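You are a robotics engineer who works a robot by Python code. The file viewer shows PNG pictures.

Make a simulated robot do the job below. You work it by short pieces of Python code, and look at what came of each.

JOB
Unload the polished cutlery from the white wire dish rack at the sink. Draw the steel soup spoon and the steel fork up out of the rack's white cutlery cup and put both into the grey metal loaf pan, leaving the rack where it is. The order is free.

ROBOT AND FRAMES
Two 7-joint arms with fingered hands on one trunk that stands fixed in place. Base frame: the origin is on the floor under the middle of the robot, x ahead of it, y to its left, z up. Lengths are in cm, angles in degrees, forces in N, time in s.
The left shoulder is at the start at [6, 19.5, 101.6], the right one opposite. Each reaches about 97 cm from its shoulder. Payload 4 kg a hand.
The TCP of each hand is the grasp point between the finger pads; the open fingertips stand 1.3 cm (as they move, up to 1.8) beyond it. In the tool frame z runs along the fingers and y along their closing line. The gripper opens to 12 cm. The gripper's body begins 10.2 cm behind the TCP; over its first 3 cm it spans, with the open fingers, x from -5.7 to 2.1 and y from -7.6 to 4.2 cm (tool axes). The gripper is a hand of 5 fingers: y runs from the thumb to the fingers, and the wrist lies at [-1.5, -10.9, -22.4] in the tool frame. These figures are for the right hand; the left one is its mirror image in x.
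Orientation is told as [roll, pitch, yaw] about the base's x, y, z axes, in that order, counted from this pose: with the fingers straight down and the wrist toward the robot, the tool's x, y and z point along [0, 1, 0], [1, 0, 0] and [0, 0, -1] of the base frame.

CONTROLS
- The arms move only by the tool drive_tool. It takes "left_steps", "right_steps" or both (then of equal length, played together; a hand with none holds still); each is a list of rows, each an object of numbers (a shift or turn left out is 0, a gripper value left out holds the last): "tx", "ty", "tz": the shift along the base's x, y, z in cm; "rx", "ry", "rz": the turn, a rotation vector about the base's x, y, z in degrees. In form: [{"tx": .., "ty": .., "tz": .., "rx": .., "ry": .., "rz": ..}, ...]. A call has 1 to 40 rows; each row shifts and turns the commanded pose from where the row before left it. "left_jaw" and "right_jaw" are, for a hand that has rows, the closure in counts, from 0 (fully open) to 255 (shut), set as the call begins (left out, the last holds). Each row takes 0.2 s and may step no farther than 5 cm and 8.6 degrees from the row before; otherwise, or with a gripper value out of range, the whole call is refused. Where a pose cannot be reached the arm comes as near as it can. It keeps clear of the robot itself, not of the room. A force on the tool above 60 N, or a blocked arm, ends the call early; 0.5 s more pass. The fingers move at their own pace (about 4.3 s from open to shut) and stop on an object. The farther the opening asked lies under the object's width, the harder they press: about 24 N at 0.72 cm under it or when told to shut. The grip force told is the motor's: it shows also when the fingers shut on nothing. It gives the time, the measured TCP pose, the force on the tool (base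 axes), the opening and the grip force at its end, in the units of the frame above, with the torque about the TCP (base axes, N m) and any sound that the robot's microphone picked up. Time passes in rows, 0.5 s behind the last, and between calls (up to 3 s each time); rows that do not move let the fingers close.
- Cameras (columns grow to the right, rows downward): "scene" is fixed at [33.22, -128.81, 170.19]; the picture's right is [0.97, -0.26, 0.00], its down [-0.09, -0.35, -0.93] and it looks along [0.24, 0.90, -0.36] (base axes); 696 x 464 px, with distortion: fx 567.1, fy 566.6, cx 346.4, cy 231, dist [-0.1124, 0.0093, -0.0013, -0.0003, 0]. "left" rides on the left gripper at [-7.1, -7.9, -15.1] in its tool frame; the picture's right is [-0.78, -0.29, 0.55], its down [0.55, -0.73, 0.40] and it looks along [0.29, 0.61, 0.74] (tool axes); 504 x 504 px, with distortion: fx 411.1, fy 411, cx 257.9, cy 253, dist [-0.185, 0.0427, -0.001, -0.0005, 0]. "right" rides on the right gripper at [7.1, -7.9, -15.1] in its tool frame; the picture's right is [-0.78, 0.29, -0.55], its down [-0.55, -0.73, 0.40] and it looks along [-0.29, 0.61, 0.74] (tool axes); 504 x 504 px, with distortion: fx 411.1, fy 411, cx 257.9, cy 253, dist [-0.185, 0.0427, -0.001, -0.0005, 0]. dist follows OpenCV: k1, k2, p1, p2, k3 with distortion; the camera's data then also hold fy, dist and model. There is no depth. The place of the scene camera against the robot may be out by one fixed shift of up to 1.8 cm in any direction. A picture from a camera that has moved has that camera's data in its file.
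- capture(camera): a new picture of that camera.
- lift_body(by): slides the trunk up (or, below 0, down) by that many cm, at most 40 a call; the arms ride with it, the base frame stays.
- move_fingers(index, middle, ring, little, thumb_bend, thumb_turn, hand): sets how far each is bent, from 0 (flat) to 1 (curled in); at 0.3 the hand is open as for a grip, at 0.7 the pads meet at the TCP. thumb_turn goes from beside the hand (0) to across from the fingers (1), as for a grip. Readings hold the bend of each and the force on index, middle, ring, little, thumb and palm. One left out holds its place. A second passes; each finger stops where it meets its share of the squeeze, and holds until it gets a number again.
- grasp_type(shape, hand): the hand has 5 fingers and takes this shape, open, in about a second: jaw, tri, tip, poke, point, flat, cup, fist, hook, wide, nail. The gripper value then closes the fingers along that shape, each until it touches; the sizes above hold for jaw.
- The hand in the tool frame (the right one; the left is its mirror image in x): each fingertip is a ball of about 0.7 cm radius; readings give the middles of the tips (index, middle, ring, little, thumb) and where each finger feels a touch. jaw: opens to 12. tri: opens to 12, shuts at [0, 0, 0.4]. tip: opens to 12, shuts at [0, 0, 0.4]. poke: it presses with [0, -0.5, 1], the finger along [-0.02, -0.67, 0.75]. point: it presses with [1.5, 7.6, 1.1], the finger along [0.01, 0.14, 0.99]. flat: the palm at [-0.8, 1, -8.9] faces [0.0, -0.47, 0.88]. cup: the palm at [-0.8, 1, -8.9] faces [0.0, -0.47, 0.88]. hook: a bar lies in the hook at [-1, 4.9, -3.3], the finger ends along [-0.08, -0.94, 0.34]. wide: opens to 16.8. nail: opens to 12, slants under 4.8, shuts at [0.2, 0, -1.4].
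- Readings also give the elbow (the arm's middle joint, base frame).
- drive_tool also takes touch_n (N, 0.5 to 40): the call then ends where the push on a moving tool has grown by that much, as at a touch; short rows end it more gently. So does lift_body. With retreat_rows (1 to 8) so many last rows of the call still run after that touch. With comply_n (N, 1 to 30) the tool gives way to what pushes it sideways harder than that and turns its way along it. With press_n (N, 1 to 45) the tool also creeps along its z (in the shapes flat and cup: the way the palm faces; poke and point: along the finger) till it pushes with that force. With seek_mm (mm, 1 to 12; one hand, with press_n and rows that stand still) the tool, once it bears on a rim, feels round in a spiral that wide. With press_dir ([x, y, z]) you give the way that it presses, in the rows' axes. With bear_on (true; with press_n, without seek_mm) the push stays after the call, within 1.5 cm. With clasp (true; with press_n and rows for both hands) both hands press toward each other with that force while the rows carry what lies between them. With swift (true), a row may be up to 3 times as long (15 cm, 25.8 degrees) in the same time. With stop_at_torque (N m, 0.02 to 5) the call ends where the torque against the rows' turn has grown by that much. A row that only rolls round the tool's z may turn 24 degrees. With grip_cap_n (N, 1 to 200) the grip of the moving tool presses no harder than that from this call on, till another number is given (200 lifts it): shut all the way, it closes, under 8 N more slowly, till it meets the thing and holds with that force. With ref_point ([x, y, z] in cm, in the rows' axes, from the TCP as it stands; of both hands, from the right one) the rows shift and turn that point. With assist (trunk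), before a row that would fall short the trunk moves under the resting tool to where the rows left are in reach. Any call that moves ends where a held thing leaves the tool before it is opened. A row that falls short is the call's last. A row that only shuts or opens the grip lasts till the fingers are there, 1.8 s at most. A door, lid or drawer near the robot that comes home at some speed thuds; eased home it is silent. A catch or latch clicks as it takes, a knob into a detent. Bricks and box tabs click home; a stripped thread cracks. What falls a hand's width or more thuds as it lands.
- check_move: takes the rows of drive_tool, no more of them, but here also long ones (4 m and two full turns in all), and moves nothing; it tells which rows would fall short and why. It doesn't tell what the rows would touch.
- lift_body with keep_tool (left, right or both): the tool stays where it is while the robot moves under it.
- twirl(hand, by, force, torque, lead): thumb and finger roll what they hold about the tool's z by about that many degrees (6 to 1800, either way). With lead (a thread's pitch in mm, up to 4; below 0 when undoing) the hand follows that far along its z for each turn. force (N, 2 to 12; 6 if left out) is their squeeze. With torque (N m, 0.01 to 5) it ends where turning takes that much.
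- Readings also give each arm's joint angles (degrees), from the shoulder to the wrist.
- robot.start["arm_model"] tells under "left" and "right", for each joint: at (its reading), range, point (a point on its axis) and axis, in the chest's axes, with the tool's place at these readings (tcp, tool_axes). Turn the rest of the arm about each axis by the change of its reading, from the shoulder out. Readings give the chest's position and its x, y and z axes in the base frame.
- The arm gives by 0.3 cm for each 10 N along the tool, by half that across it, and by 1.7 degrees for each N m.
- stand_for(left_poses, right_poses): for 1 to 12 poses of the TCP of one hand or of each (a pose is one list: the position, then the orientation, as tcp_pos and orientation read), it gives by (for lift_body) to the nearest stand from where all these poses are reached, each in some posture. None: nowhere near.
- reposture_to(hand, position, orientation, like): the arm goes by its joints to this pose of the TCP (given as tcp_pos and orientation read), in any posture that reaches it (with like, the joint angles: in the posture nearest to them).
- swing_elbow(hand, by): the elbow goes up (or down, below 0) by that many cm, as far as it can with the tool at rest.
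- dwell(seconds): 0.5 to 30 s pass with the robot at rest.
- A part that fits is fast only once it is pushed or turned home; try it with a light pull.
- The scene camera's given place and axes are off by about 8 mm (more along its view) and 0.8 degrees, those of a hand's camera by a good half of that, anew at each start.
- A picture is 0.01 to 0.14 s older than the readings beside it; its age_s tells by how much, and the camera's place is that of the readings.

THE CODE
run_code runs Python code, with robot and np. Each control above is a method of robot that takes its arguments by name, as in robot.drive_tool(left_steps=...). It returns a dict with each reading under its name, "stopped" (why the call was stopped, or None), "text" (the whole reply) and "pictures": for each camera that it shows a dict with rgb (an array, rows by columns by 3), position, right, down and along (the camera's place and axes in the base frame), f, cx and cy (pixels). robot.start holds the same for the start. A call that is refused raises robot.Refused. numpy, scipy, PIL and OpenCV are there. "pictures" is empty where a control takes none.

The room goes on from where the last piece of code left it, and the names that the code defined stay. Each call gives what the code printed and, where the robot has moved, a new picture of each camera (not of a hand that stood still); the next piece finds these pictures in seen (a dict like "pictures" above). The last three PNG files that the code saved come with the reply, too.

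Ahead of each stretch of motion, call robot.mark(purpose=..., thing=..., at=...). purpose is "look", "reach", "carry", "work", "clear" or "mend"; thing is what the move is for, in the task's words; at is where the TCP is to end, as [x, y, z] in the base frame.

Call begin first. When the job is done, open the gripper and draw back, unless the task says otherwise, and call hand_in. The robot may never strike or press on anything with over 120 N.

Request:
begin()

```text
The code runs in /workdir/runs/start0.
clock: 0.0
left_tcp_pos: [51.03, 26.26, 122.79]
left_orientation: [0.1, 0.1, 0.0]
left_ft_force: [0.3, -0.1, -1.3]
left_moment: [0.02, 0.01, 0.0]
left_width: 11.97
left_gripper_force: 0.1
left_shape: jaw
left_bend: [0.3, 0.3, 0.3, 0.3, 0.3, 0.97]
left_finger forces: [0.0, 0.0, 0.1, 0.0, 0.1, 0.1]
left_fingertips: [[-0.63, 6.75, 0.5], [1.21, 6.61, 0.47], [2.77, 6.77, 0.02], [4.27, 6.94, -1.79], [-0.02, -6.75, 0.17]]
left_joint angles: [-3.3, -7.3, 15.8, 94.7, -28.6, 63.2, 19.1]
left_elbow: [4.87, 30.71, 134.97]
right_tcp_pos: [60.84, -18.98, 126.19]
right_orientation: [0.0, 0.1, 0.0]
right_ft_force: [-1.0, -0.2, -0.3]
right_moment: [0.02, 0.0, 0.03]
right_width: 11.97
right_gripper_force: 0.0
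right_shape: jaw
right_bend: [0.3, 0.3, 0.3, 0.3, 0.3, 0.97]
right_finger forces: [0.1, 0.1, 0.1, 0.0, 0.0, 0.0]
right_fingertips: [[0.5, 6.66, 0.53], [-1.09, 6.72, 0.54], [-2.79, 6.81, -0.06], [-4.29, 6.91, -1.78], [0.03, -6.74, 0.24]]
right_joint angles: [-26.9, 13.2, -1.4, 70.6, -32.3, 70.1, 22.9]
right_elbow: [16.7, -25.88, 134.45]
trunk travel left (down, up): [-43.8, 15.2]
chest position: [0.03, -0.03, 101.57]
chest axes: [[1.0, 0.0, -0.0014], [0.0, 1.0, -0.0002], [0.0014, 0.0002, 1.0]]
at 0 s; pictures: scene, right, left
```

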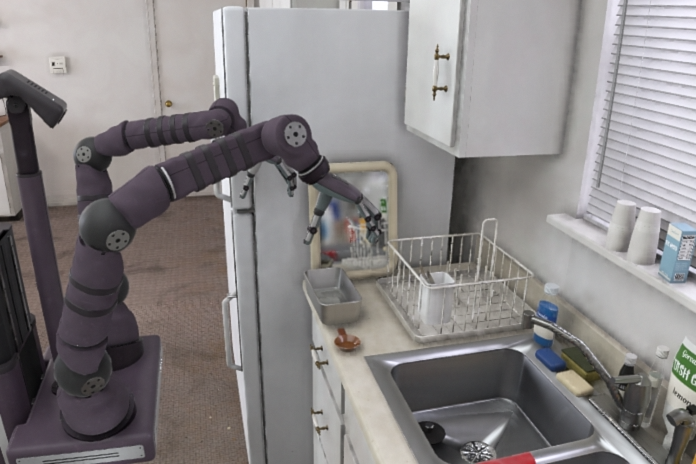

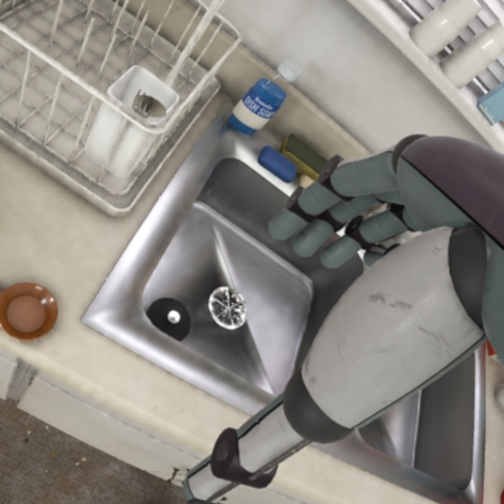

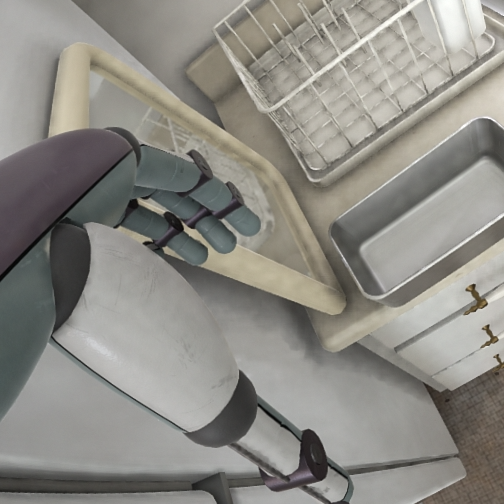

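```python
import cv2, json
from PIL import Image
S=robot.start
print(S.keys())
for k,p in S['pictures'].items():
    print(k,{a:(b if a!='rgb' else b.shape) for a,b in p.items()})
print(S['arm_model'])
def crop(p,box,s,name):
    im=Image.fromarray(p['rgb'] if isinstance(p,dict) else p).crop(box)
    im=im.resize((im.width*s,im.height*s),Image.BICUBIC); im.save(name)
P0=S['pictures']
crop(P0['scene'],(290,200,550,370),4,'a.png')
crop(P0['right'],(60,0,260,220),5,'b.png')
crop(P0['scene'],(400,250,480,340),10,'c.png')
```

```text
dict_keys(['stopped', 'text', 'clock', 'left_tcp_pos', 'left_orientation', 'left_ft_force', 'left_moment', 'left_width', 'left_gripper_force', 'left_shape', 'left_bend', 'left_finger forces', 'left_fingertips', 'left_joint angles', 'left_elbow', 'right_tcp_pos', 'right_orientation', 'right_ft_force', 'right_moment', 'right_width', 'right_gripper_force', 'right_shape', 'right_bend', 'right_finger forces', 'right_fingertips', 'right_joint angles', 'right_elbow', 'trunk travel left (down, up)', 'chest position', 'chest axes', 'pictures', 'arm_model'])
scene {'position': array([  33.22, -128.81,  170.19]), 'right': array([ 0.9656, -0.2601,  0.    ]), 'down': array([-0.0936, -0.3475, -0.933 ]), 'along': array([ 0.2427,  0.9009, -0.3598]), 'f': 567.1, 'cx': 346.4, 'cy': 231.0, 'fy': 566.6, 'dist': array([-0.1124,  0.0093, -0.0013, -0.0003,  0.    ]), 'model': 'radial', 'age_s': 0.045, 'rgb': (464, 696, 3)}
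right {'position': array([ 53.02, -11.8 , 141.3 ]), 'right': array([ 0.2918, -0.7844,  0.5473]), 'down': array([-0.7351, -0.55  , -0.3964]), 'along': array([ 0.6119, -0.2868, -0.7371]), 'f': 411.1, 'cx': 257.9, 'cy': 253.0, 'fy': 411.0, 'dist': array([-0.185 ,  0.0427, -0.001 , -0.0005,  0.    ]), 'model': 'radial', 'age_s': 0.054, 'rgb': (504, 504, 3)}
left {'position': array([ 43.04,  19.14, 137.91]), 'right': array([-0.2917, -0.7854, -0.5459]), 'down': array([-0.7359,  0.5488, -0.3965]), 'along': array([ 0.611 ,  0.2861, -0.7382]), 'f': 411.1, 'cx': 257.9, 'cy': 253.0, 'fy': 411.0, 'dist': array([-0.185 ,  0.0427, -0.001 , -0.0005,  0.    ]), 'model': 'radial', 'age_s': 0.048, 'rgb': (504, 504, 3)}
{'left': {'at': [-3.27, -7.29, 15.75, 94.75, -28.64, 63.25, 19.07], 'range': [[-129.0, 129.0], [-84.0, 118.0], [-147.0, 147.0], [2.0, 147.0], [-164.0, 164.0], [-115.0, 115.0], [-172.0, 172.0]], 'point': [[5.88, 13.75, -15.57], [5.86, 19.44, 0.04], [4.51, 23.11, 9.86], [4.89, 30.66, 33.63], [15.39, 28.58, 38.89], [39.8, 27.7, 43.78], [44.02, 27.7, 38.19]], 'axis': [[-0.0013, 0.3427, 0.9395], [0.0576, 0.9379, -0.3421], [0.128, -0.3467, -0.9292], [0.3242, 0.9001, -0.2912], [-0.9447, 0.2918, -0.1499], [0.2606, 0.9451, 0.1973], [-0.6032, -0.0002, 0.7976]], 'slides': [False, False, False, False, False, False, False], 'tcp': [50.7, 26.2, 21.43], 'tool_axes': [[0.0, 1.0, 0.0002], [1.0, 0.0, 0.0017], [0.0017, 0.0002, -1.0]]}, 'right': {'at': [-26.94, 13.15, -1.4, 70.6, -32.32, 70.09, 22.93], 'range': [[-129.0, 129.0], [-84.0, 118.0], [-147.0, 147.0], [2.0, 147.0], [-164.0, 164.0], [-115.0, 115.0], [-172.0, 172.0]], 'point': [[5.88, -13.78, -15.58], [5.86, -19.49, 0.03], [7.99, -21.99, 10.08], [16.27, -26.07, 33.25], [26.03, -23.35, 39.56], [49.6, -20.52, 47.11], [53.82, -20.52, 41.53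]], 'axis': [[0.0013, 0.3431, -0.9393], [-0.4535, 0.8373, 0.3052], [0.2016, -0.2373, 0.9503], [-0.4321, 0.8492, 0.3037], [0.8961, 0.3663, 0.2509], [-0.3108, 0.921, -0.2348], [0.6032, 0.0002, -0.7976]], 'slides': [False, False, False, False, False, False, False], 'tcp': [60.5, -19.02, 24.76], 'tool_axes': [[0.0, 1.0, 0.0002], [1.0, 0.0, 0.0017], [0.0017, 0.0002, -1.0]]}}
at 0 s; pictures: a.png, b.png, c.png
```

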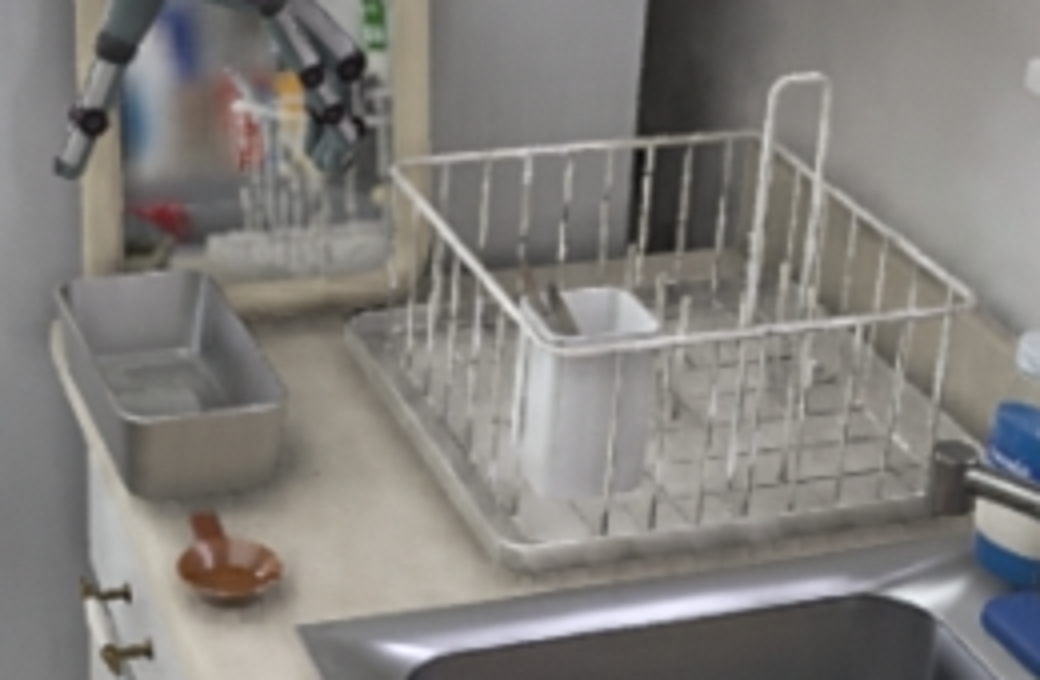

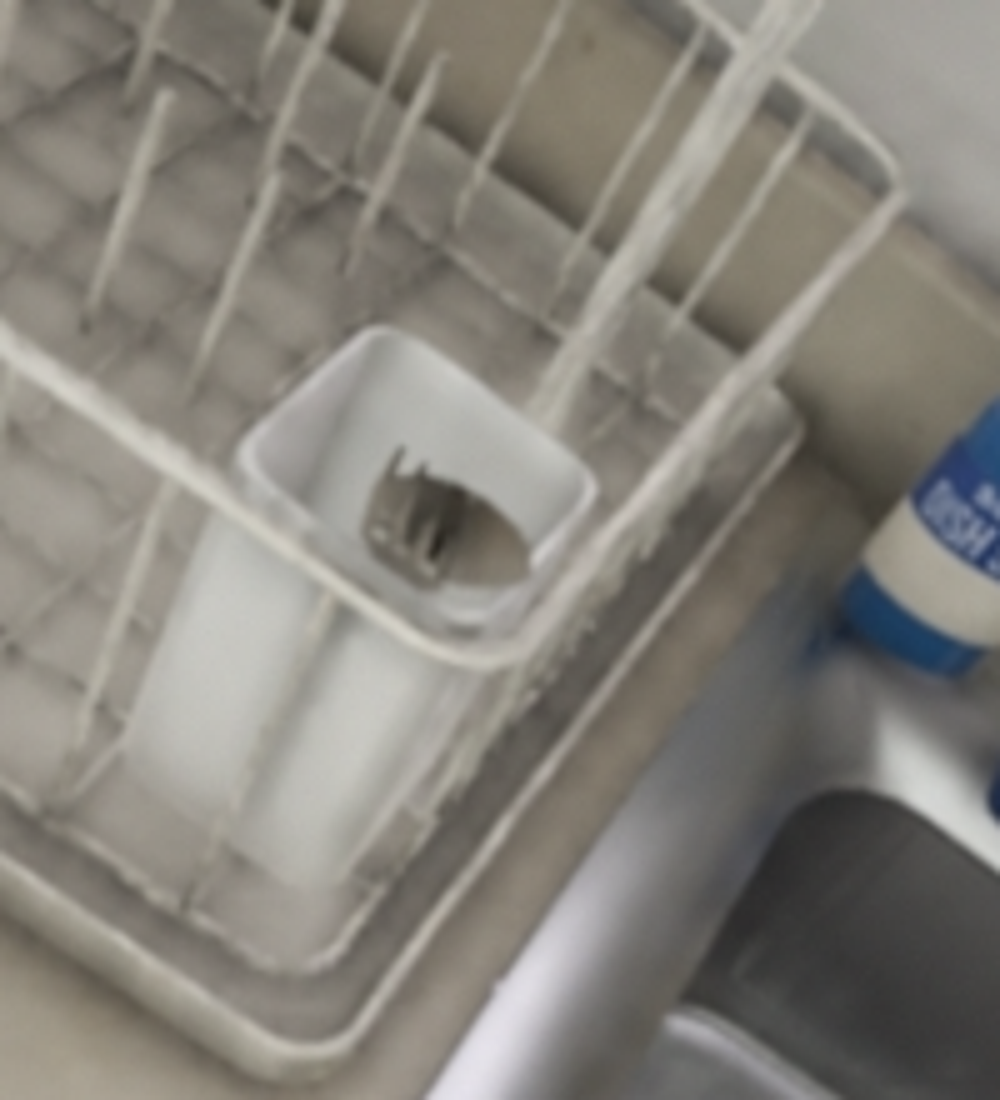

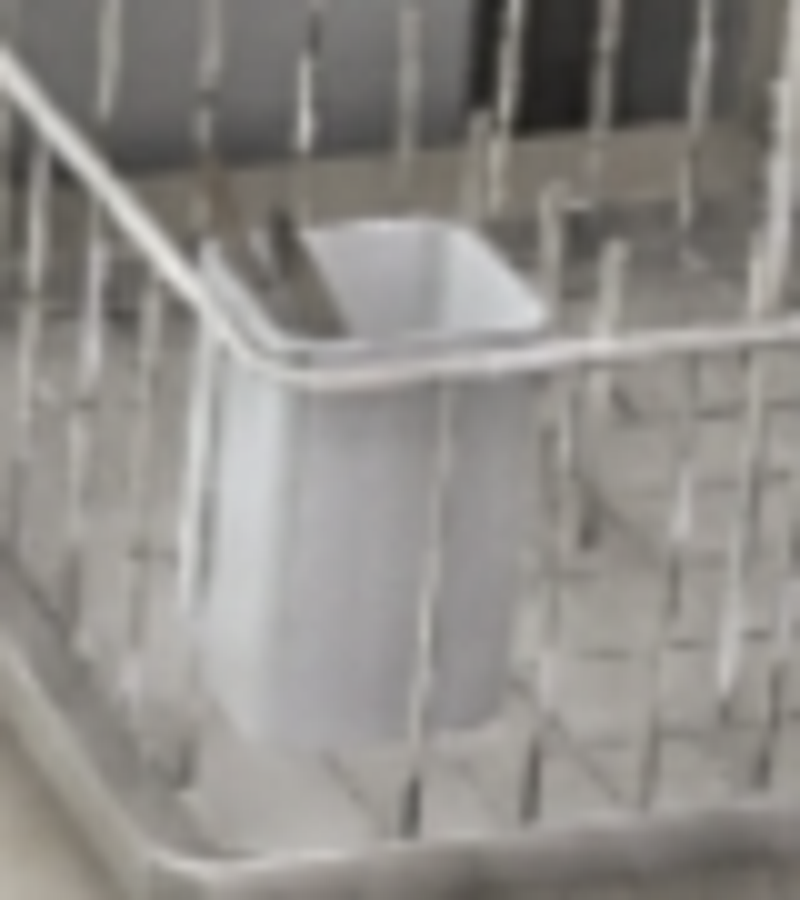

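```python
def avg(cam,n=8):
    ps=[robot.capture(camera=cam) for _ in range(n)]
    ps=[p['pictures'][cam] for p in ps]
    q=dict(ps[-1]); q['rgb']=np.clip(np.mean([p['rgb'].astype(float) for p in ps],0),0,255).astype(np.uint8)
    return q
def KD(p): return np.array([[p['f'],0,p['cx']],[0,p['fy'],p['cy']],[0,0,1.]]),np.array(p['dist'],float)
def ray(p,uv):
    K,D=KD(p)
    n=cv2.undistortPointsIter(np.array([[uv]],float),K,D,None,None,(3,100,1e-9))[0,0]
    d=n[0]*np.array(p['right'])+n[1]*np.array(p['down'])+np.array(p['along'])
    return np.array(p['position'],float),d/np.linalg.norm(d)
def proj(p,X):
    K,D=KD(p); X=np.atleast_2d(np.array(X,float))
    R=np.array([p['right'],p['down'],p['along']])
    c=(X-np.array(p['position']))@R.T
    return cv2.projectPoints(c,np.zeros(3),np.zeros(3),K,D)[0][:,0]
def tri(*obs):
    A=np.zeros((3,3));b=np.zeros(3);rs=[ray(p,uv) for p,uv in obs]
    for o,d in rs:
        M=np.eye(3)-np.outer(d,d);A+=M;b+=M@o
    X=np.linalg.solve(A,b)
    return X.round(2),[round(float(np.linalg.norm(np.cross(X-o,d))),2) for o,d in rs]
def onz(p,uv,z):
    o,d=ray(p,uv);return (o+d*(z-o[2])/d[2]).round(2)
def gcrop(p,box,s,name,step=10,pts=None,gain=None):
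    a=p['rgb'][box[1]:box[3],box[0]:box[2]]
    if gain: a=np.clip((a.astype(float)-gain[0])*255/(gain[1]-gain[0]),0,255).astype(np.uint8)
    a=cv2.resize(a,None,fx=s,fy=s,interpolation=cv2.INTER_CUBIC).copy()
    for u in range(-(-box[0]//step)*step,box[2],step):
        x=int((u-box[0]+.5)*s); cv2.line(a,(x,0),(x,8),(255,0,0),1); cv2.putText(a,str(u),(x-12,20),0,.4,(255,0,0),1)
        for v in range(-(-box[1]//step)*step,box[3],step):
            cv2.circle(a,(x,int((v-box[1]+.5)*s)),1,(255,0,0),-1)
    for v in range(-(-box[1]//step)*step,box[3],step):
        y=int((v-box[1]+.5)*s); cv2.line(a,(0,y),(8,y),(255,0,0),1); cv2.putText(a,str(v),(10,y+4),0,.4,(255,0,0),1)
    if pts is not None:
        for u,v in proj(p,pts):
            cv2.circle(a,(int((u-box[0]+.5)*s),int((v-box[1]+.5)*s)),3,(0,200,0),-1)
    Image.fromarray(a).save(name)
r=robot.capture(camera='scene'); print(r['text'])
A={c:avg(c,4) for c in ['scene','right','left']}
print(robot.capture(camera='scene')['text'])
gcrop(A['scene'],(410,255,470,305),16,'a.png',5,gain=(50,220))
gcrop(A['right'],(100,60,190,140),11,'b.png',10,gain=(50,220))
gcrop(A['left'],(320,0,504,200),5,'c.png',20)
```

```text
taken
taken
at 0 s; pictures: a.png, b.png, c.png
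```

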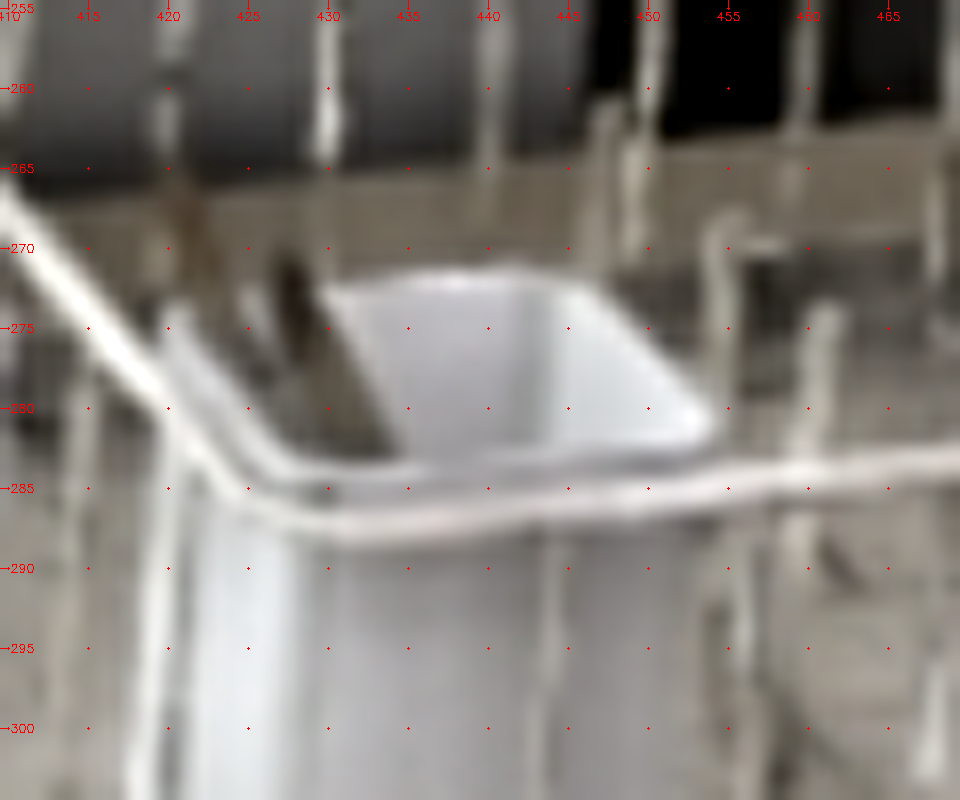

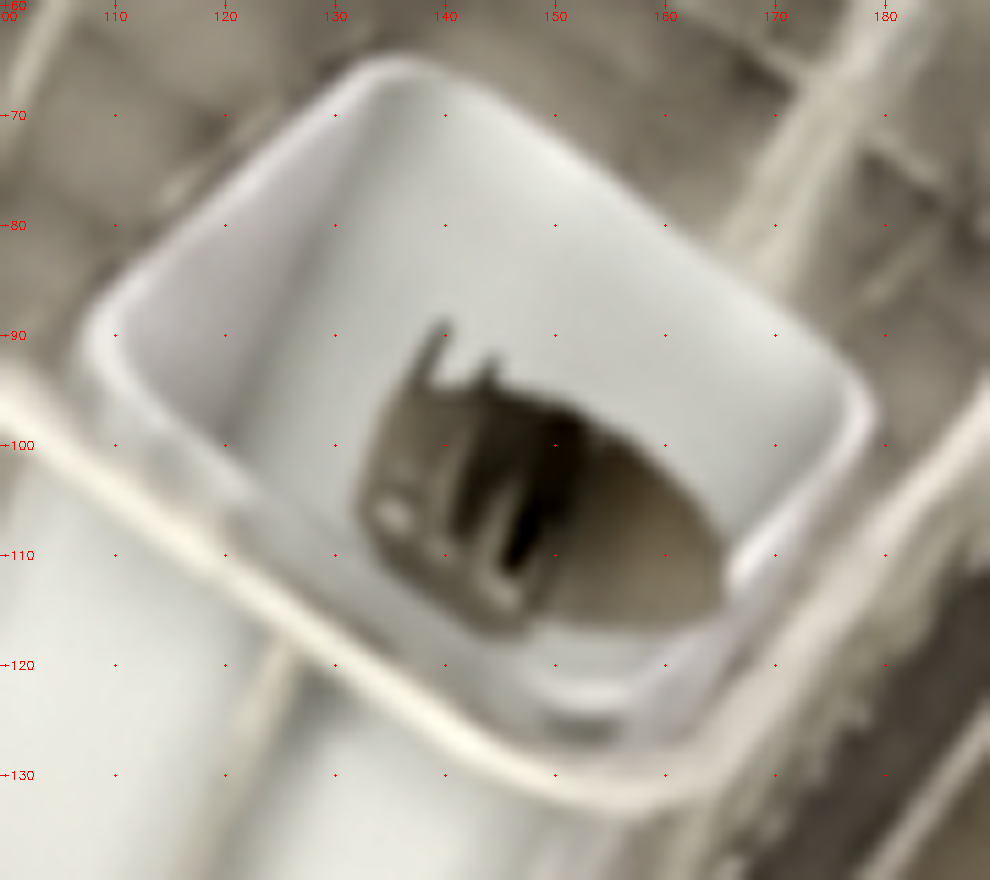

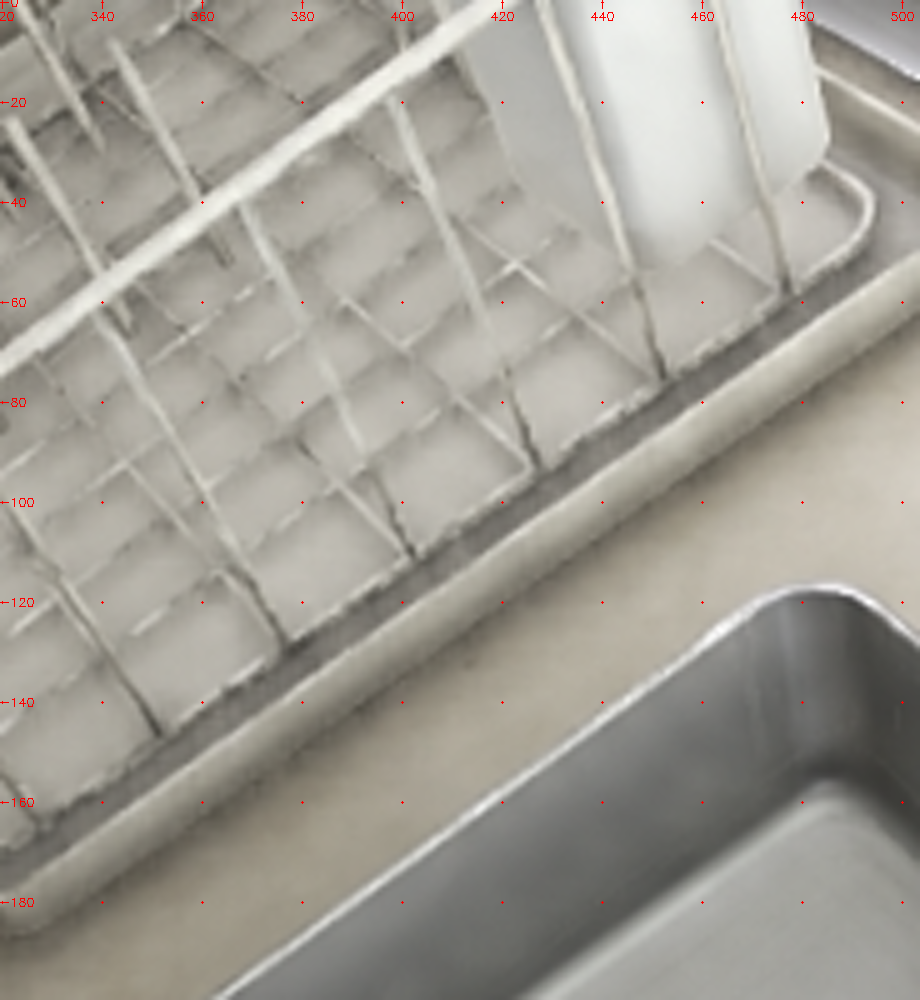

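```python
sc,rc,lc=A['scene'],A['right'],A['left']
print('cup +x -y',tri((sc,(453.5,281.3)),(rc,(178,96.5))))
print('cup +x +y',tri((sc,(445,272.3)),(rc,(136,65.5))))
print('cup -x +y',tri((sc,(420,274)),(rc,(108,90))))
print('cup -x -y',tri((sc,(427.5,284)),(rc,(154,122.5))))
print('rack corner -x-y',tri((sc,(427.5,287)),(rc,(157,131.5))))
print('rack corner +x-y',tri((sc,(532,275)),(rc,(239,36))))
print('fork tip',tri((sc,(420.5,265.5)),(rc,(140,88.5))))
print('spoon tip',tri((sc,(427,270)),(rc,(163,112))))
print('sink corner',tri((sc,(364.5,356)),(rc,(82,320))))
print('rack corner -x+y',tri((sc,(388,241.5)),(lc,(266,110))))
print('pan +x -y',tri((sc,(360,300)),(lc,(485,117))))
print('pan +x +y',tri((sc,(341,268)),(lc,(331,226))))
print('pan -x +y',tri((sc,(304,272)),(lc,(376,299))))
gcrop(sc,(290,250,400,360),9,'a.png',10)
gcrop(lc,(300,100,504,360),4,'b.png',20)
gcrop(sc,(360,0,696,360),3,'c.png',40)
```

```text
cup +x -y (array([ 95.51,  -7.42, 105.35]), [0.86, 0.86])
cup +x +y (array([ 96.15,  -0.68, 104.82]), [0.87, 0.87])
cup -x +y (array([ 88.86,  -0.77, 105.29]), [0.94, 0.94])
cup -x -y (array([ 88.38,  -7.35, 105.63]), [1.09, 1.09])
rack corner -x-y (array([ 88.02,  -8.22, 105.17]), [1.03, 1.03])
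rack corner +x-y (array([118.72,  -8.18, 104.75]), [1.01, 1.01])
fork tip (array([ 87.32,  -4.38, 109.66]), [1.0, 1.0])
spoon tip (array([ 87.44,  -7.74, 109.43]), [0.51, 0.51])
sink corner (array([ 69.74, -13.26,  90.03]), [0.7, 0.7])
rack corner -x+y (array([ 87.7 ,  22.92, 105.56]), [0.84, 0.84])
pan +x -y (array([72.89,  2.51, 97.57]), [0.58, 0.58])
pan +x +y (array([73.12, 24.57, 97.16]), [0.39, 0.39])
pan -x +y (array([61.57, 24.21, 97.32]), [0.43, 0.43])
at 0 s; pictures: a.png, b.png, c.png
```

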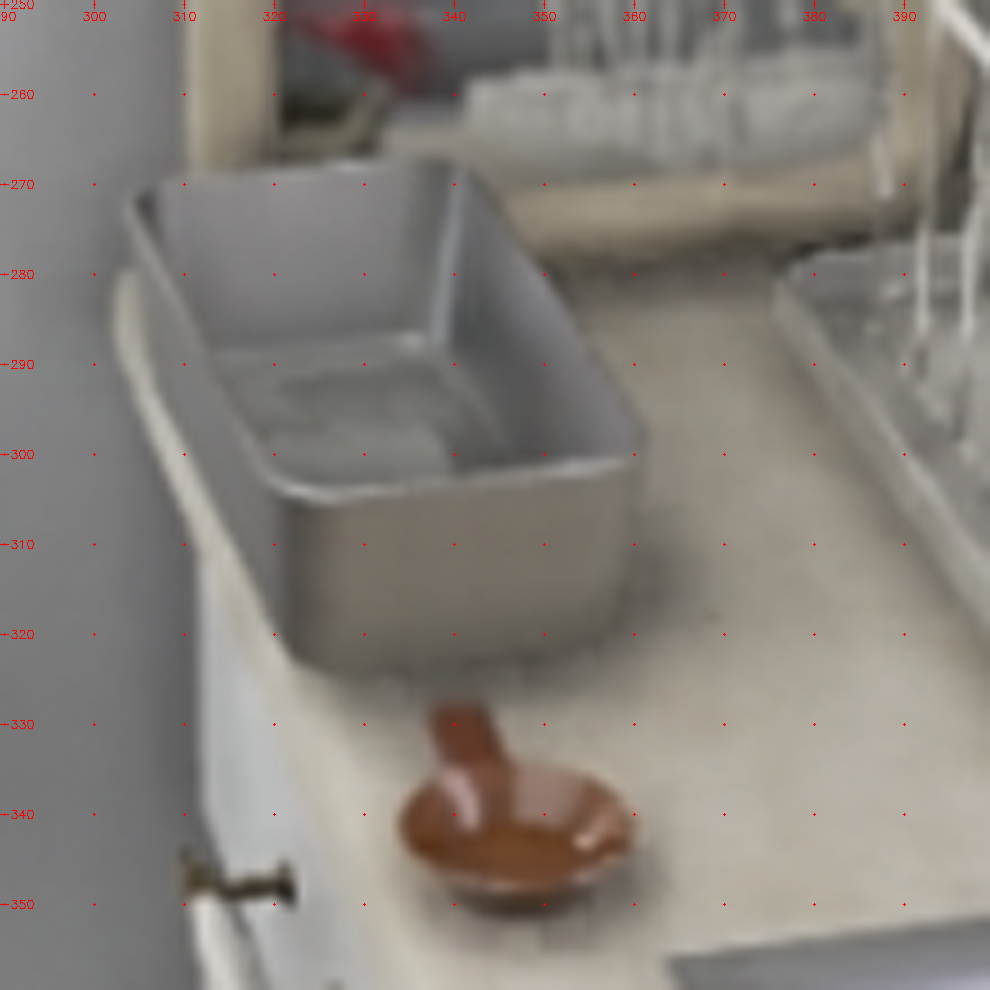

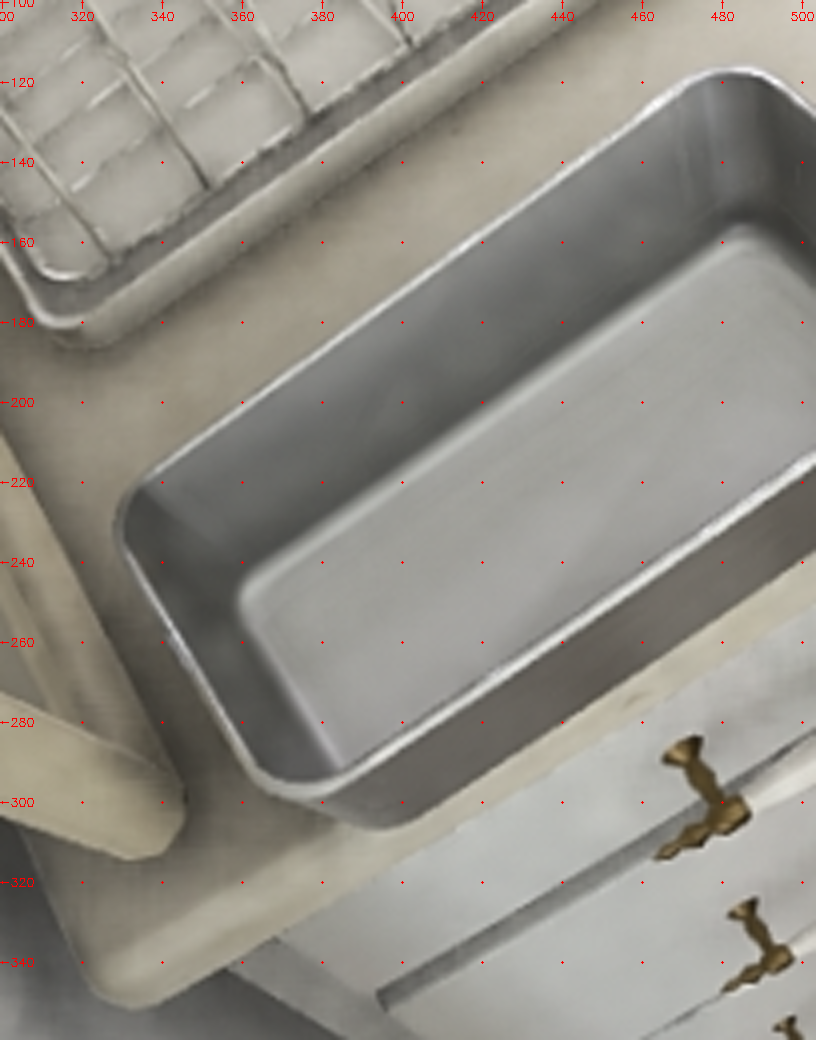

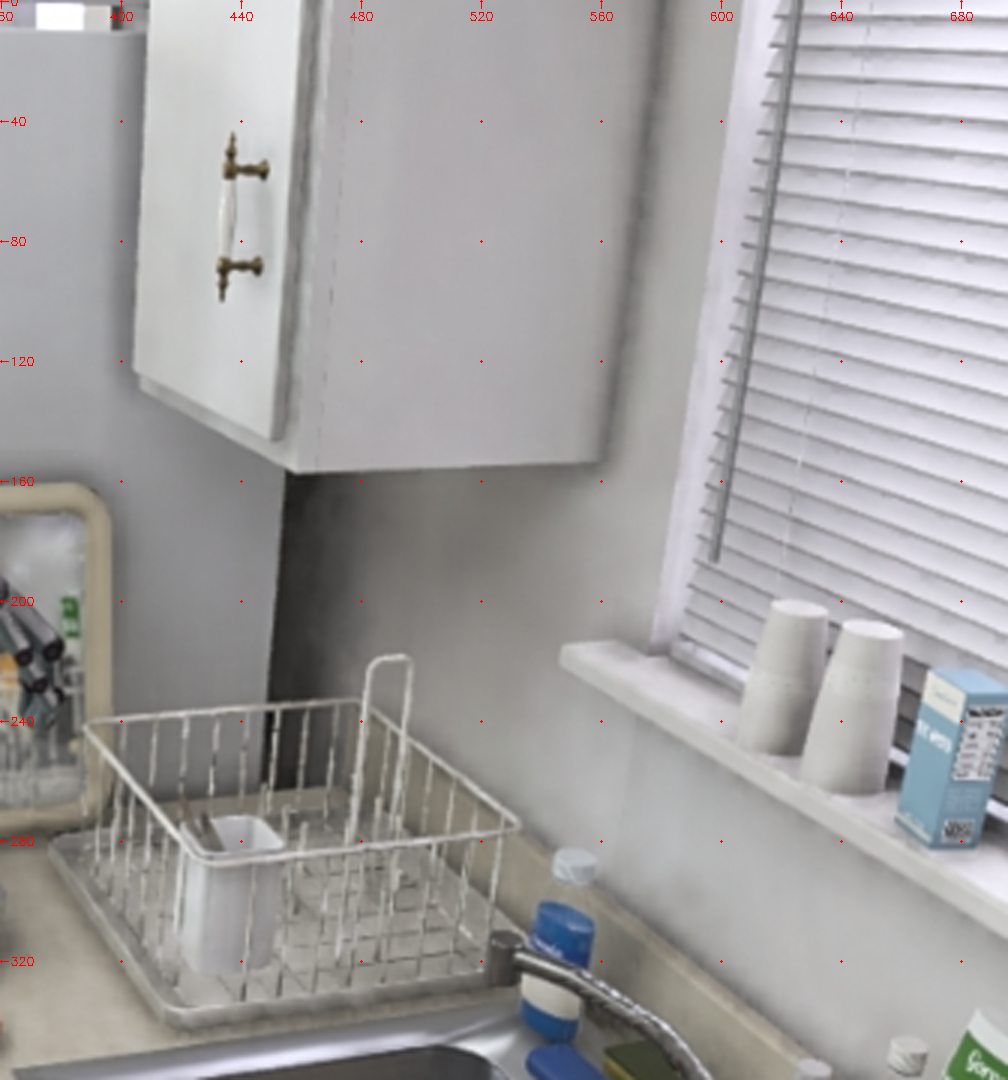

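```python
from scipy.spatial.transform import Rotation as Rot
R0=np.array([[0,1,0],[1,0,0],[0,0,-1.]]).T
def Rof(o): return Rot.from_euler('xyz',o,degrees=True).as_matrix()@R0
def tips(r,h='right'):
    return np.array(r[h+'_tcp_pos'])+np.array(r[h+'_fingertips'])@Rof(r[h+'_orientation']).T
tr,tl=tips(S),tips(S,'left')
gcrop(sc,(230,150,400,270),6,'a.png',10,pts=np.vstack([tr,tl]))
gcrop(rc,(160,140,420,504),3,'b.png',20,pts=tr)
gcrop(lc,(120,130,380,504),3,'c.png',20,pts=tl)
for p in (-15,-20,-25,-35):
    print(p,robot.stand_for(right_poses=[[87.5,-5,107.5,0,p,0],[81,-5,124,0,p,0]])['text'])
def onx(p,uv,x):
    o,d=ray(p,uv);return (o+d*(x-o[0])/d[0]).round(2)
def ony(p,uv,y):
    o,d=ray(p,uv);return (o+d*(y-o[1])/d[1]).round(2)
for x in (122,126,130):
    q=onx(sc,(559,153),x);print(q,ony(sc,(459,156),q[1]),ony(sc,(450,146),q[1]+1))
```

```text
-15 by: 10.0
-20 by: 10.0
-25 by: 10.0
-35 by: 10.0
[122.    -7.95 137.61] [ 93.72  -7.95 138.38] [ 91.67  -6.95 140.71]
[126.    -2.51 136.14] [ 96.44  -2.51 136.95] [ 94.28  -1.51 139.4 ]
[130.     2.94 134.68] [ 99.17   2.94 135.52] [ 96.89   3.94 138.08]
at 0 s; pictures: scene, a.png, b.png, c.png
```

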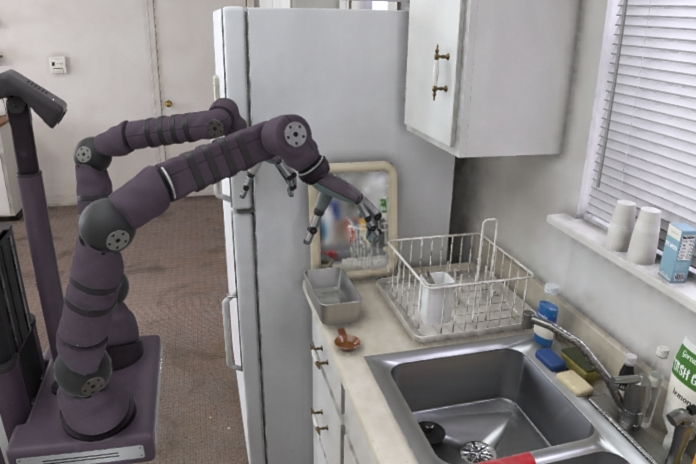

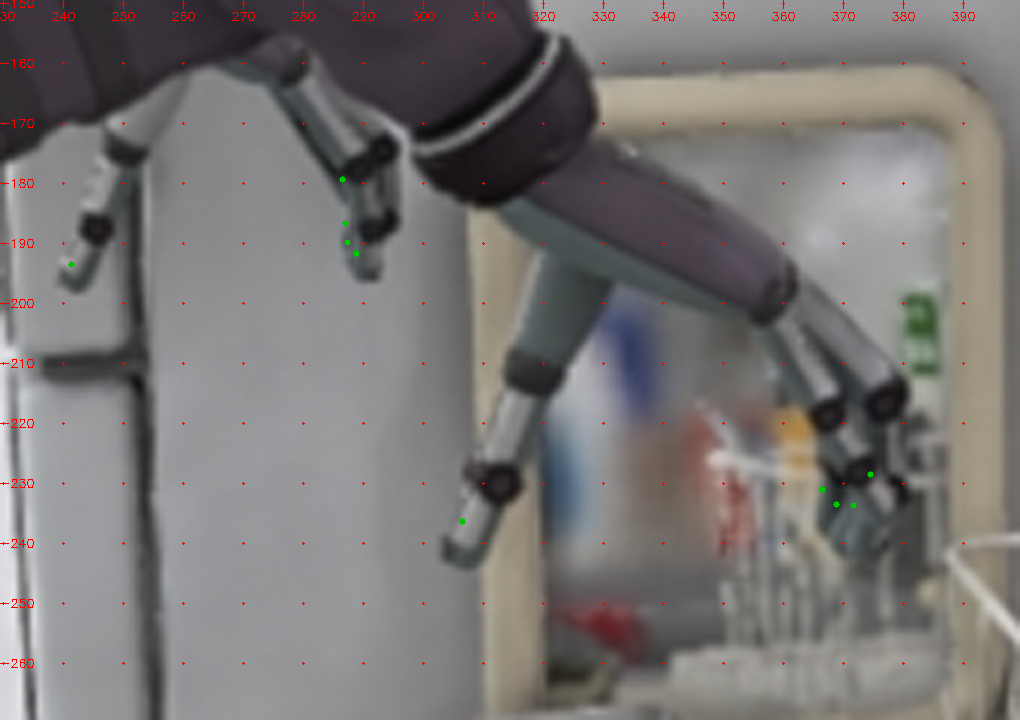

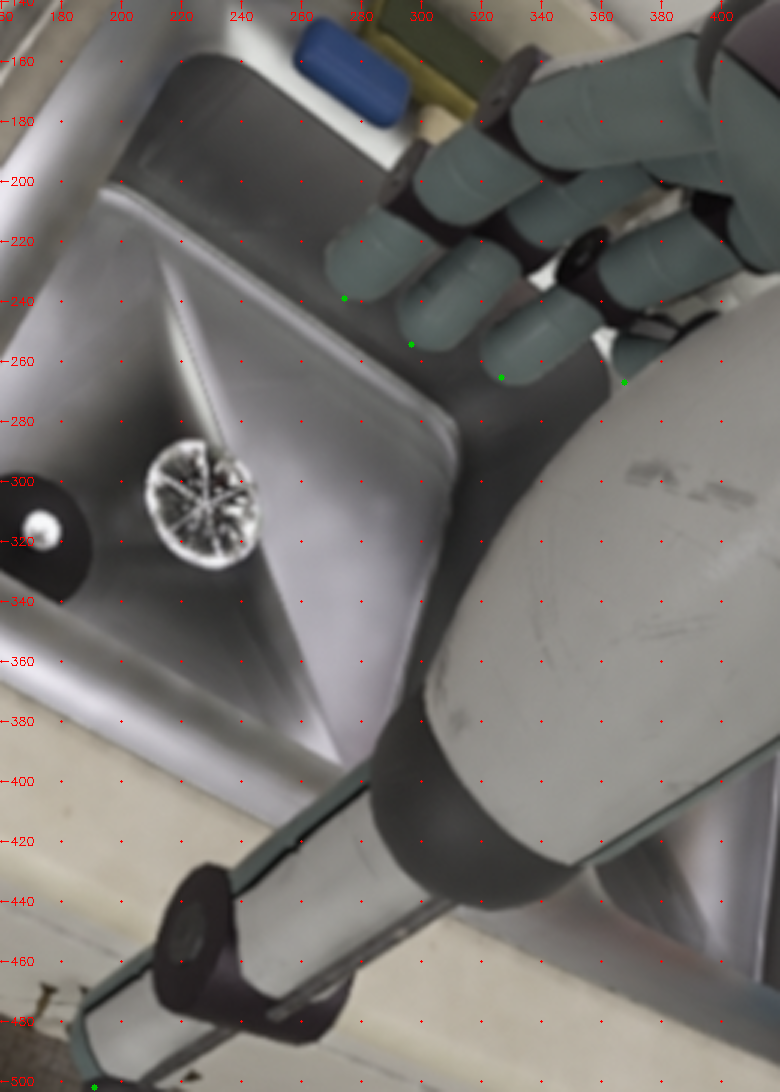

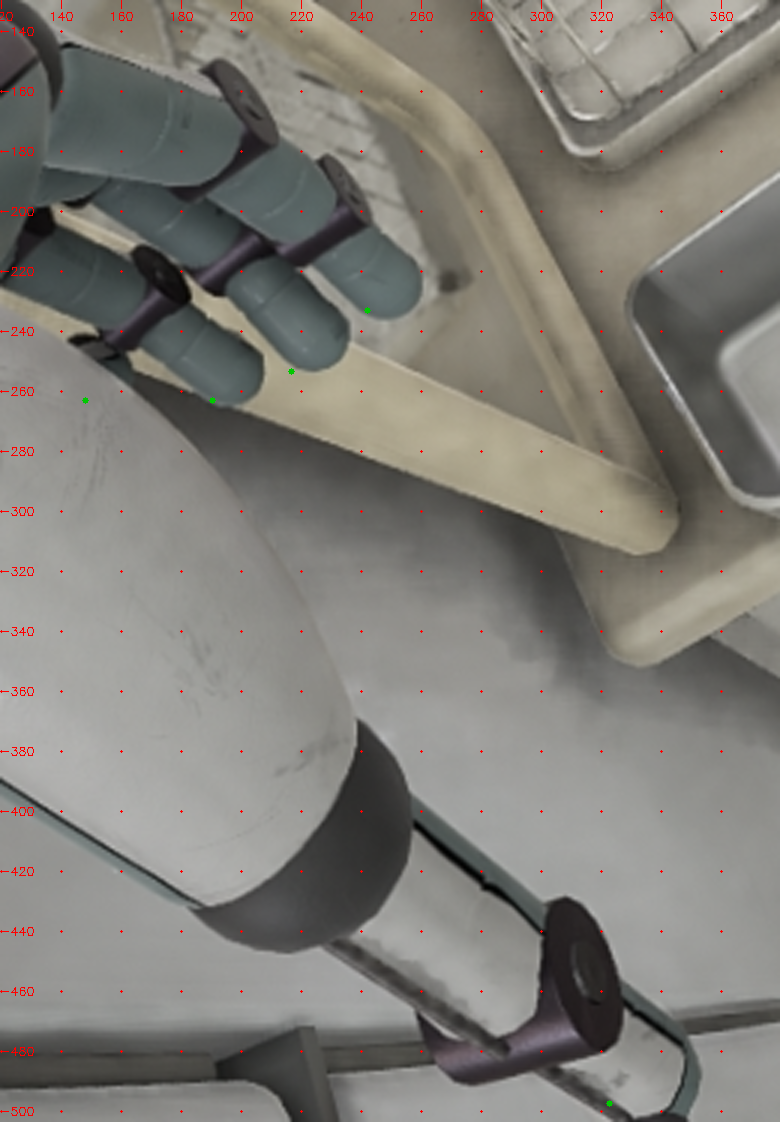

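```python
from scipy.spatial.transform import Slerp
def rows_between(p0,Ra,p1,Rb,step=3.0,ang=6.0,n=None,ease=False):
    p0=np.array(p0,float);p1=np.array(p1,float)
    rv=Rot.from_matrix(Rb@Ra.T).as_rotvec(degrees=True)
    if n is None: n=int(max(1,np.ceil(np.linalg.norm(p1-p0)/step),np.ceil(np.linalg.norm(rv)/ang)))
    t=np.linspace(0,1,n+1)
    if ease: t=0.5*t+0.5*(0.5-0.5*np.cos(np.pi*t))
    out=[]
    for w in np.diff(t):
        d=(p1-p0)*w;q=rv*w
        out.append(dict(tx=float(d[0]),ty=float(d[1]),tz=float(d[2]),rx=float(q[0]),ry=float(q[1]),rz=float(q[2])))
    return out
def chain(poses,**k):
    rows=[]
    for a,b in zip(poses[:-1],poses[1:]):
        rows+=rows_between(a[:3],Rof(a[3:]),b[:3],Rof(b[3:]),**k)
    return rows
st=list(S['right_tcp_pos'])+list(S['right_orientation'])
for p in (-15,-22,-30):
    ps=[st,[83,-5,118,0,p,0],[87.5,-5,107.5,0,p,0],[83,-5,124,0,p,0],[67,8,116,20,-10,0],[67,5,97,50,0,0]]
    print(p,robot.check_move(right_steps=chain(ps,n=1))['text'])
```

```text
-15 right hand would fall short: row 3 (row 3: the arm is stretched; short by 7.4 cm and 0.0 degrees; another posture of the arm reaches the last pose; with assist the robot looks for a place from which the rows are in reach)
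right fingertips at the last pose, as now bent (base frame): [[73.6, 5.8, 97.2], [73.6, 4.7, 95.9], [73.7, 3.2, 94.9], [73.8, 0.8, 94.9], [60.2, 5.2, 96.9]]
-22 every row is in reach
right fingertips at the last pose, as now bent (base frame): [[73.6, 5.8, 97.2], [73.6, 4.7, 95.9], [73.7, 3.2, 94.9], [73.8, 0.8, 94.9], [60.2, 5.2, 96.9]]
-30 every row is in reach
right fingertips at the last pose, as now bent (base frame): [[73.6, 5.8, 97.2], [73.6, 4.7, 95.9], [73.7, 3.2, 94.9], [73.8, 0.8, 94.9], [60.2, 5.2, 96.9]]
at 0 s; pictures: scene
```

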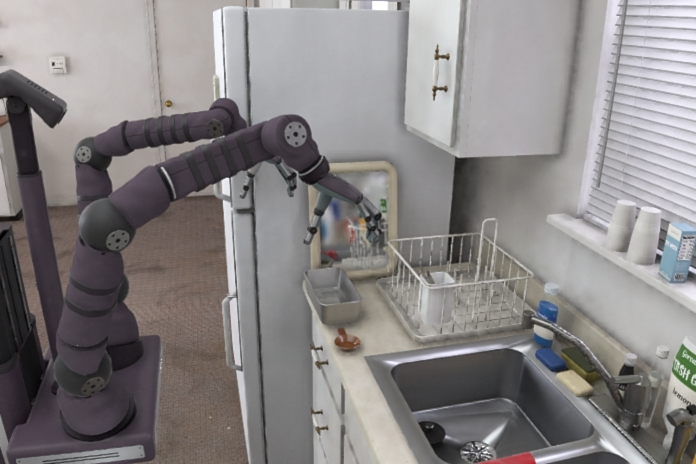

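```python
LOG=[]
cur=st[:]
def show(r,h='right'):
    for k in ['stopped','clock']+[h+'_'+a for a in ['tcp_pos','orientation','ft_force','moment','width','gripper_force','finger forces','fingertips','joint angles']]:
        print(k,r.get(k))
def go(poses,jaw=None,step=3.0,ang=6.0,n=None,ease=False,extra=0,**kw):
    global cur,last
    if not isinstance(poses[0],(list,tuple,np.ndarray)): poses=[poses]
    rows=chain([cur]+[list(p) for p in poses],step=step,ang=ang,n=n,ease=ease)+[{'tx':0.0}]*extra
    a=dict(right_steps=rows,**kw)
    if jaw is not None:a['right_jaw']=int(jaw)
    r=robot.drive_tool(**a); last=r; LOG.append(r)
    cur=list(poses[-1]) if not r['stopped'] else list(r['right_tcp_pos'])+list(r['right_orientation'])
    return r
robot.mark(purpose='reach',thing='steel fork',at=[87.5,-5.5,108])
r=robot.grasp_type(shape='tip',hand='right'); show(r)
r=go([75,-12,120,0,-15,0],jaw=150,step=2.6); show(r)
V1=avg('right',4); S1=avg('scene',4); r1=r
u,v=proj(V1,[88,-5,107])[0].astype(int)
gcrop(V1,(max(u-70,0),max(v-70,0),u+70,v+70),7,'a.png',10,gain=(30,230))
```

```text
stopped None
clock 0.9
right_tcp_pos [60.83, -19.03, 126.22]
right_orientation [0.0, 0.1, 0.0]
right_ft_force [-1.0, -0.2, 0.0]
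right_moment [0.01, 0.02, -0.03]
right_width 11.98
right_gripper_force 0.0
right_finger forces [0.0, 0.0, 0.1, 0.0, 0.0, 0.1]
right_fingertips [[-0.07, 6.66, 0.52], [-0.85, -0.73, -5.31], [-2.34, -1.14, -5.97], [-3.79, -1.28, -6.69], [0.0, -6.71, 0.03]]
right_joint angles [-26.9, 13.2, -1.4, 70.5, -32.3, 70.2, 22.9]
stopped None
clock 3.8
right_tcp_pos [74.9, -11.99, 120.21]
right_orientation [0.0, -14.8, 0.0]
right_ft_force [0.2, -0.3, -1.1]
right_moment [-0.01, -0.01, 0.01]
right_width 4.95
right_gripper_force 0.0
right_finger forces [0.0, 0.0, 0.1, 0.0, 0.0, 0.0]
right_fingertips [[0.01, 3.0, 0.48], [-0.94, -0.74, -5.56], [-2.28, -0.97, -6.59], [-3.66, -1.07, -7.31], [0.03, -3.33, 0.46]]
right_joint angles [-27.8, 27.0, -5.6, 70.9, -43.0, 43.9, 35.3]
at 4 s; pictures: scene, right, a.png
```

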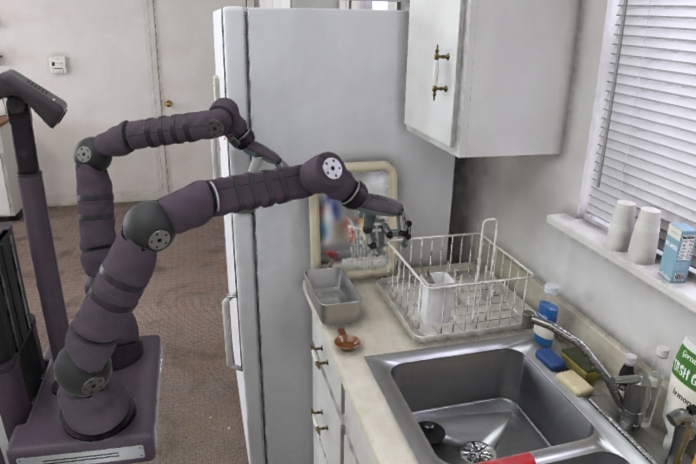

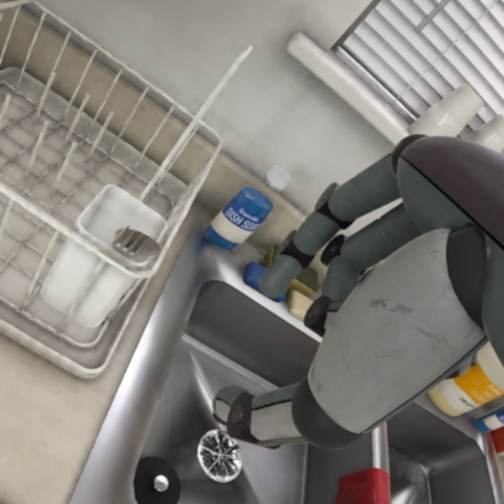

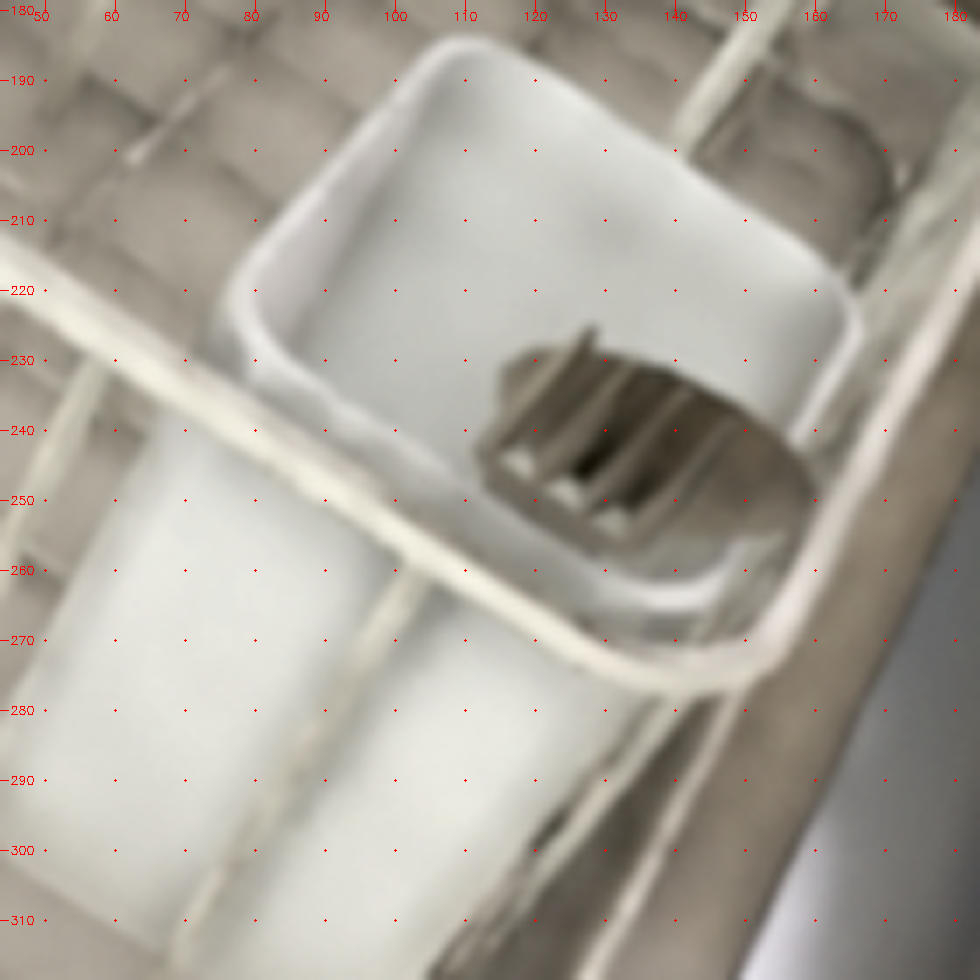

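```python
r=go([83.5,-5.5,115.5,0,-22,0],jaw=185,step=2.2); show(r)
V2=avg('right',6); S2=avg('scene',4); r2=r
u,v=proj(V2,[88,-5,107])[0].astype(int)
gcrop(V2,(max(u-70,0),max(v-80,0),u+70,v+60),7,'a.png',10,gain=(20,220))
gcrop(S2,(380,200,480,300),10,'b.png',10,pts=tips(r))
```

```text
stopped None
clock 5.5
right_tcp_pos [83.46, -5.53, 115.65]
right_orientation [-0.1, -22.0, 0.1]
right_ft_force [-1.0, -0.5, 0.9]
right_moment [0.0, 0.0, 0.03]
right_width 3.29
right_gripper_force 0.1
right_finger forces [0.0, 0.1, 0.0, 0.0, 0.0, 0.1]
right_fingertips [[-0.01, 2.39, 0.36], [-0.94, -0.74, -5.56], [-2.28, -0.97, -6.59], [-3.66, -1.07, -7.31], [0.04, -2.5, 0.42]]
right_joint angles [-29.4, 42.4, -10.0, 60.7, -49.6, 33.9, 45.0]
at 5 s; pictures: scene, right, a.png, b.png
```

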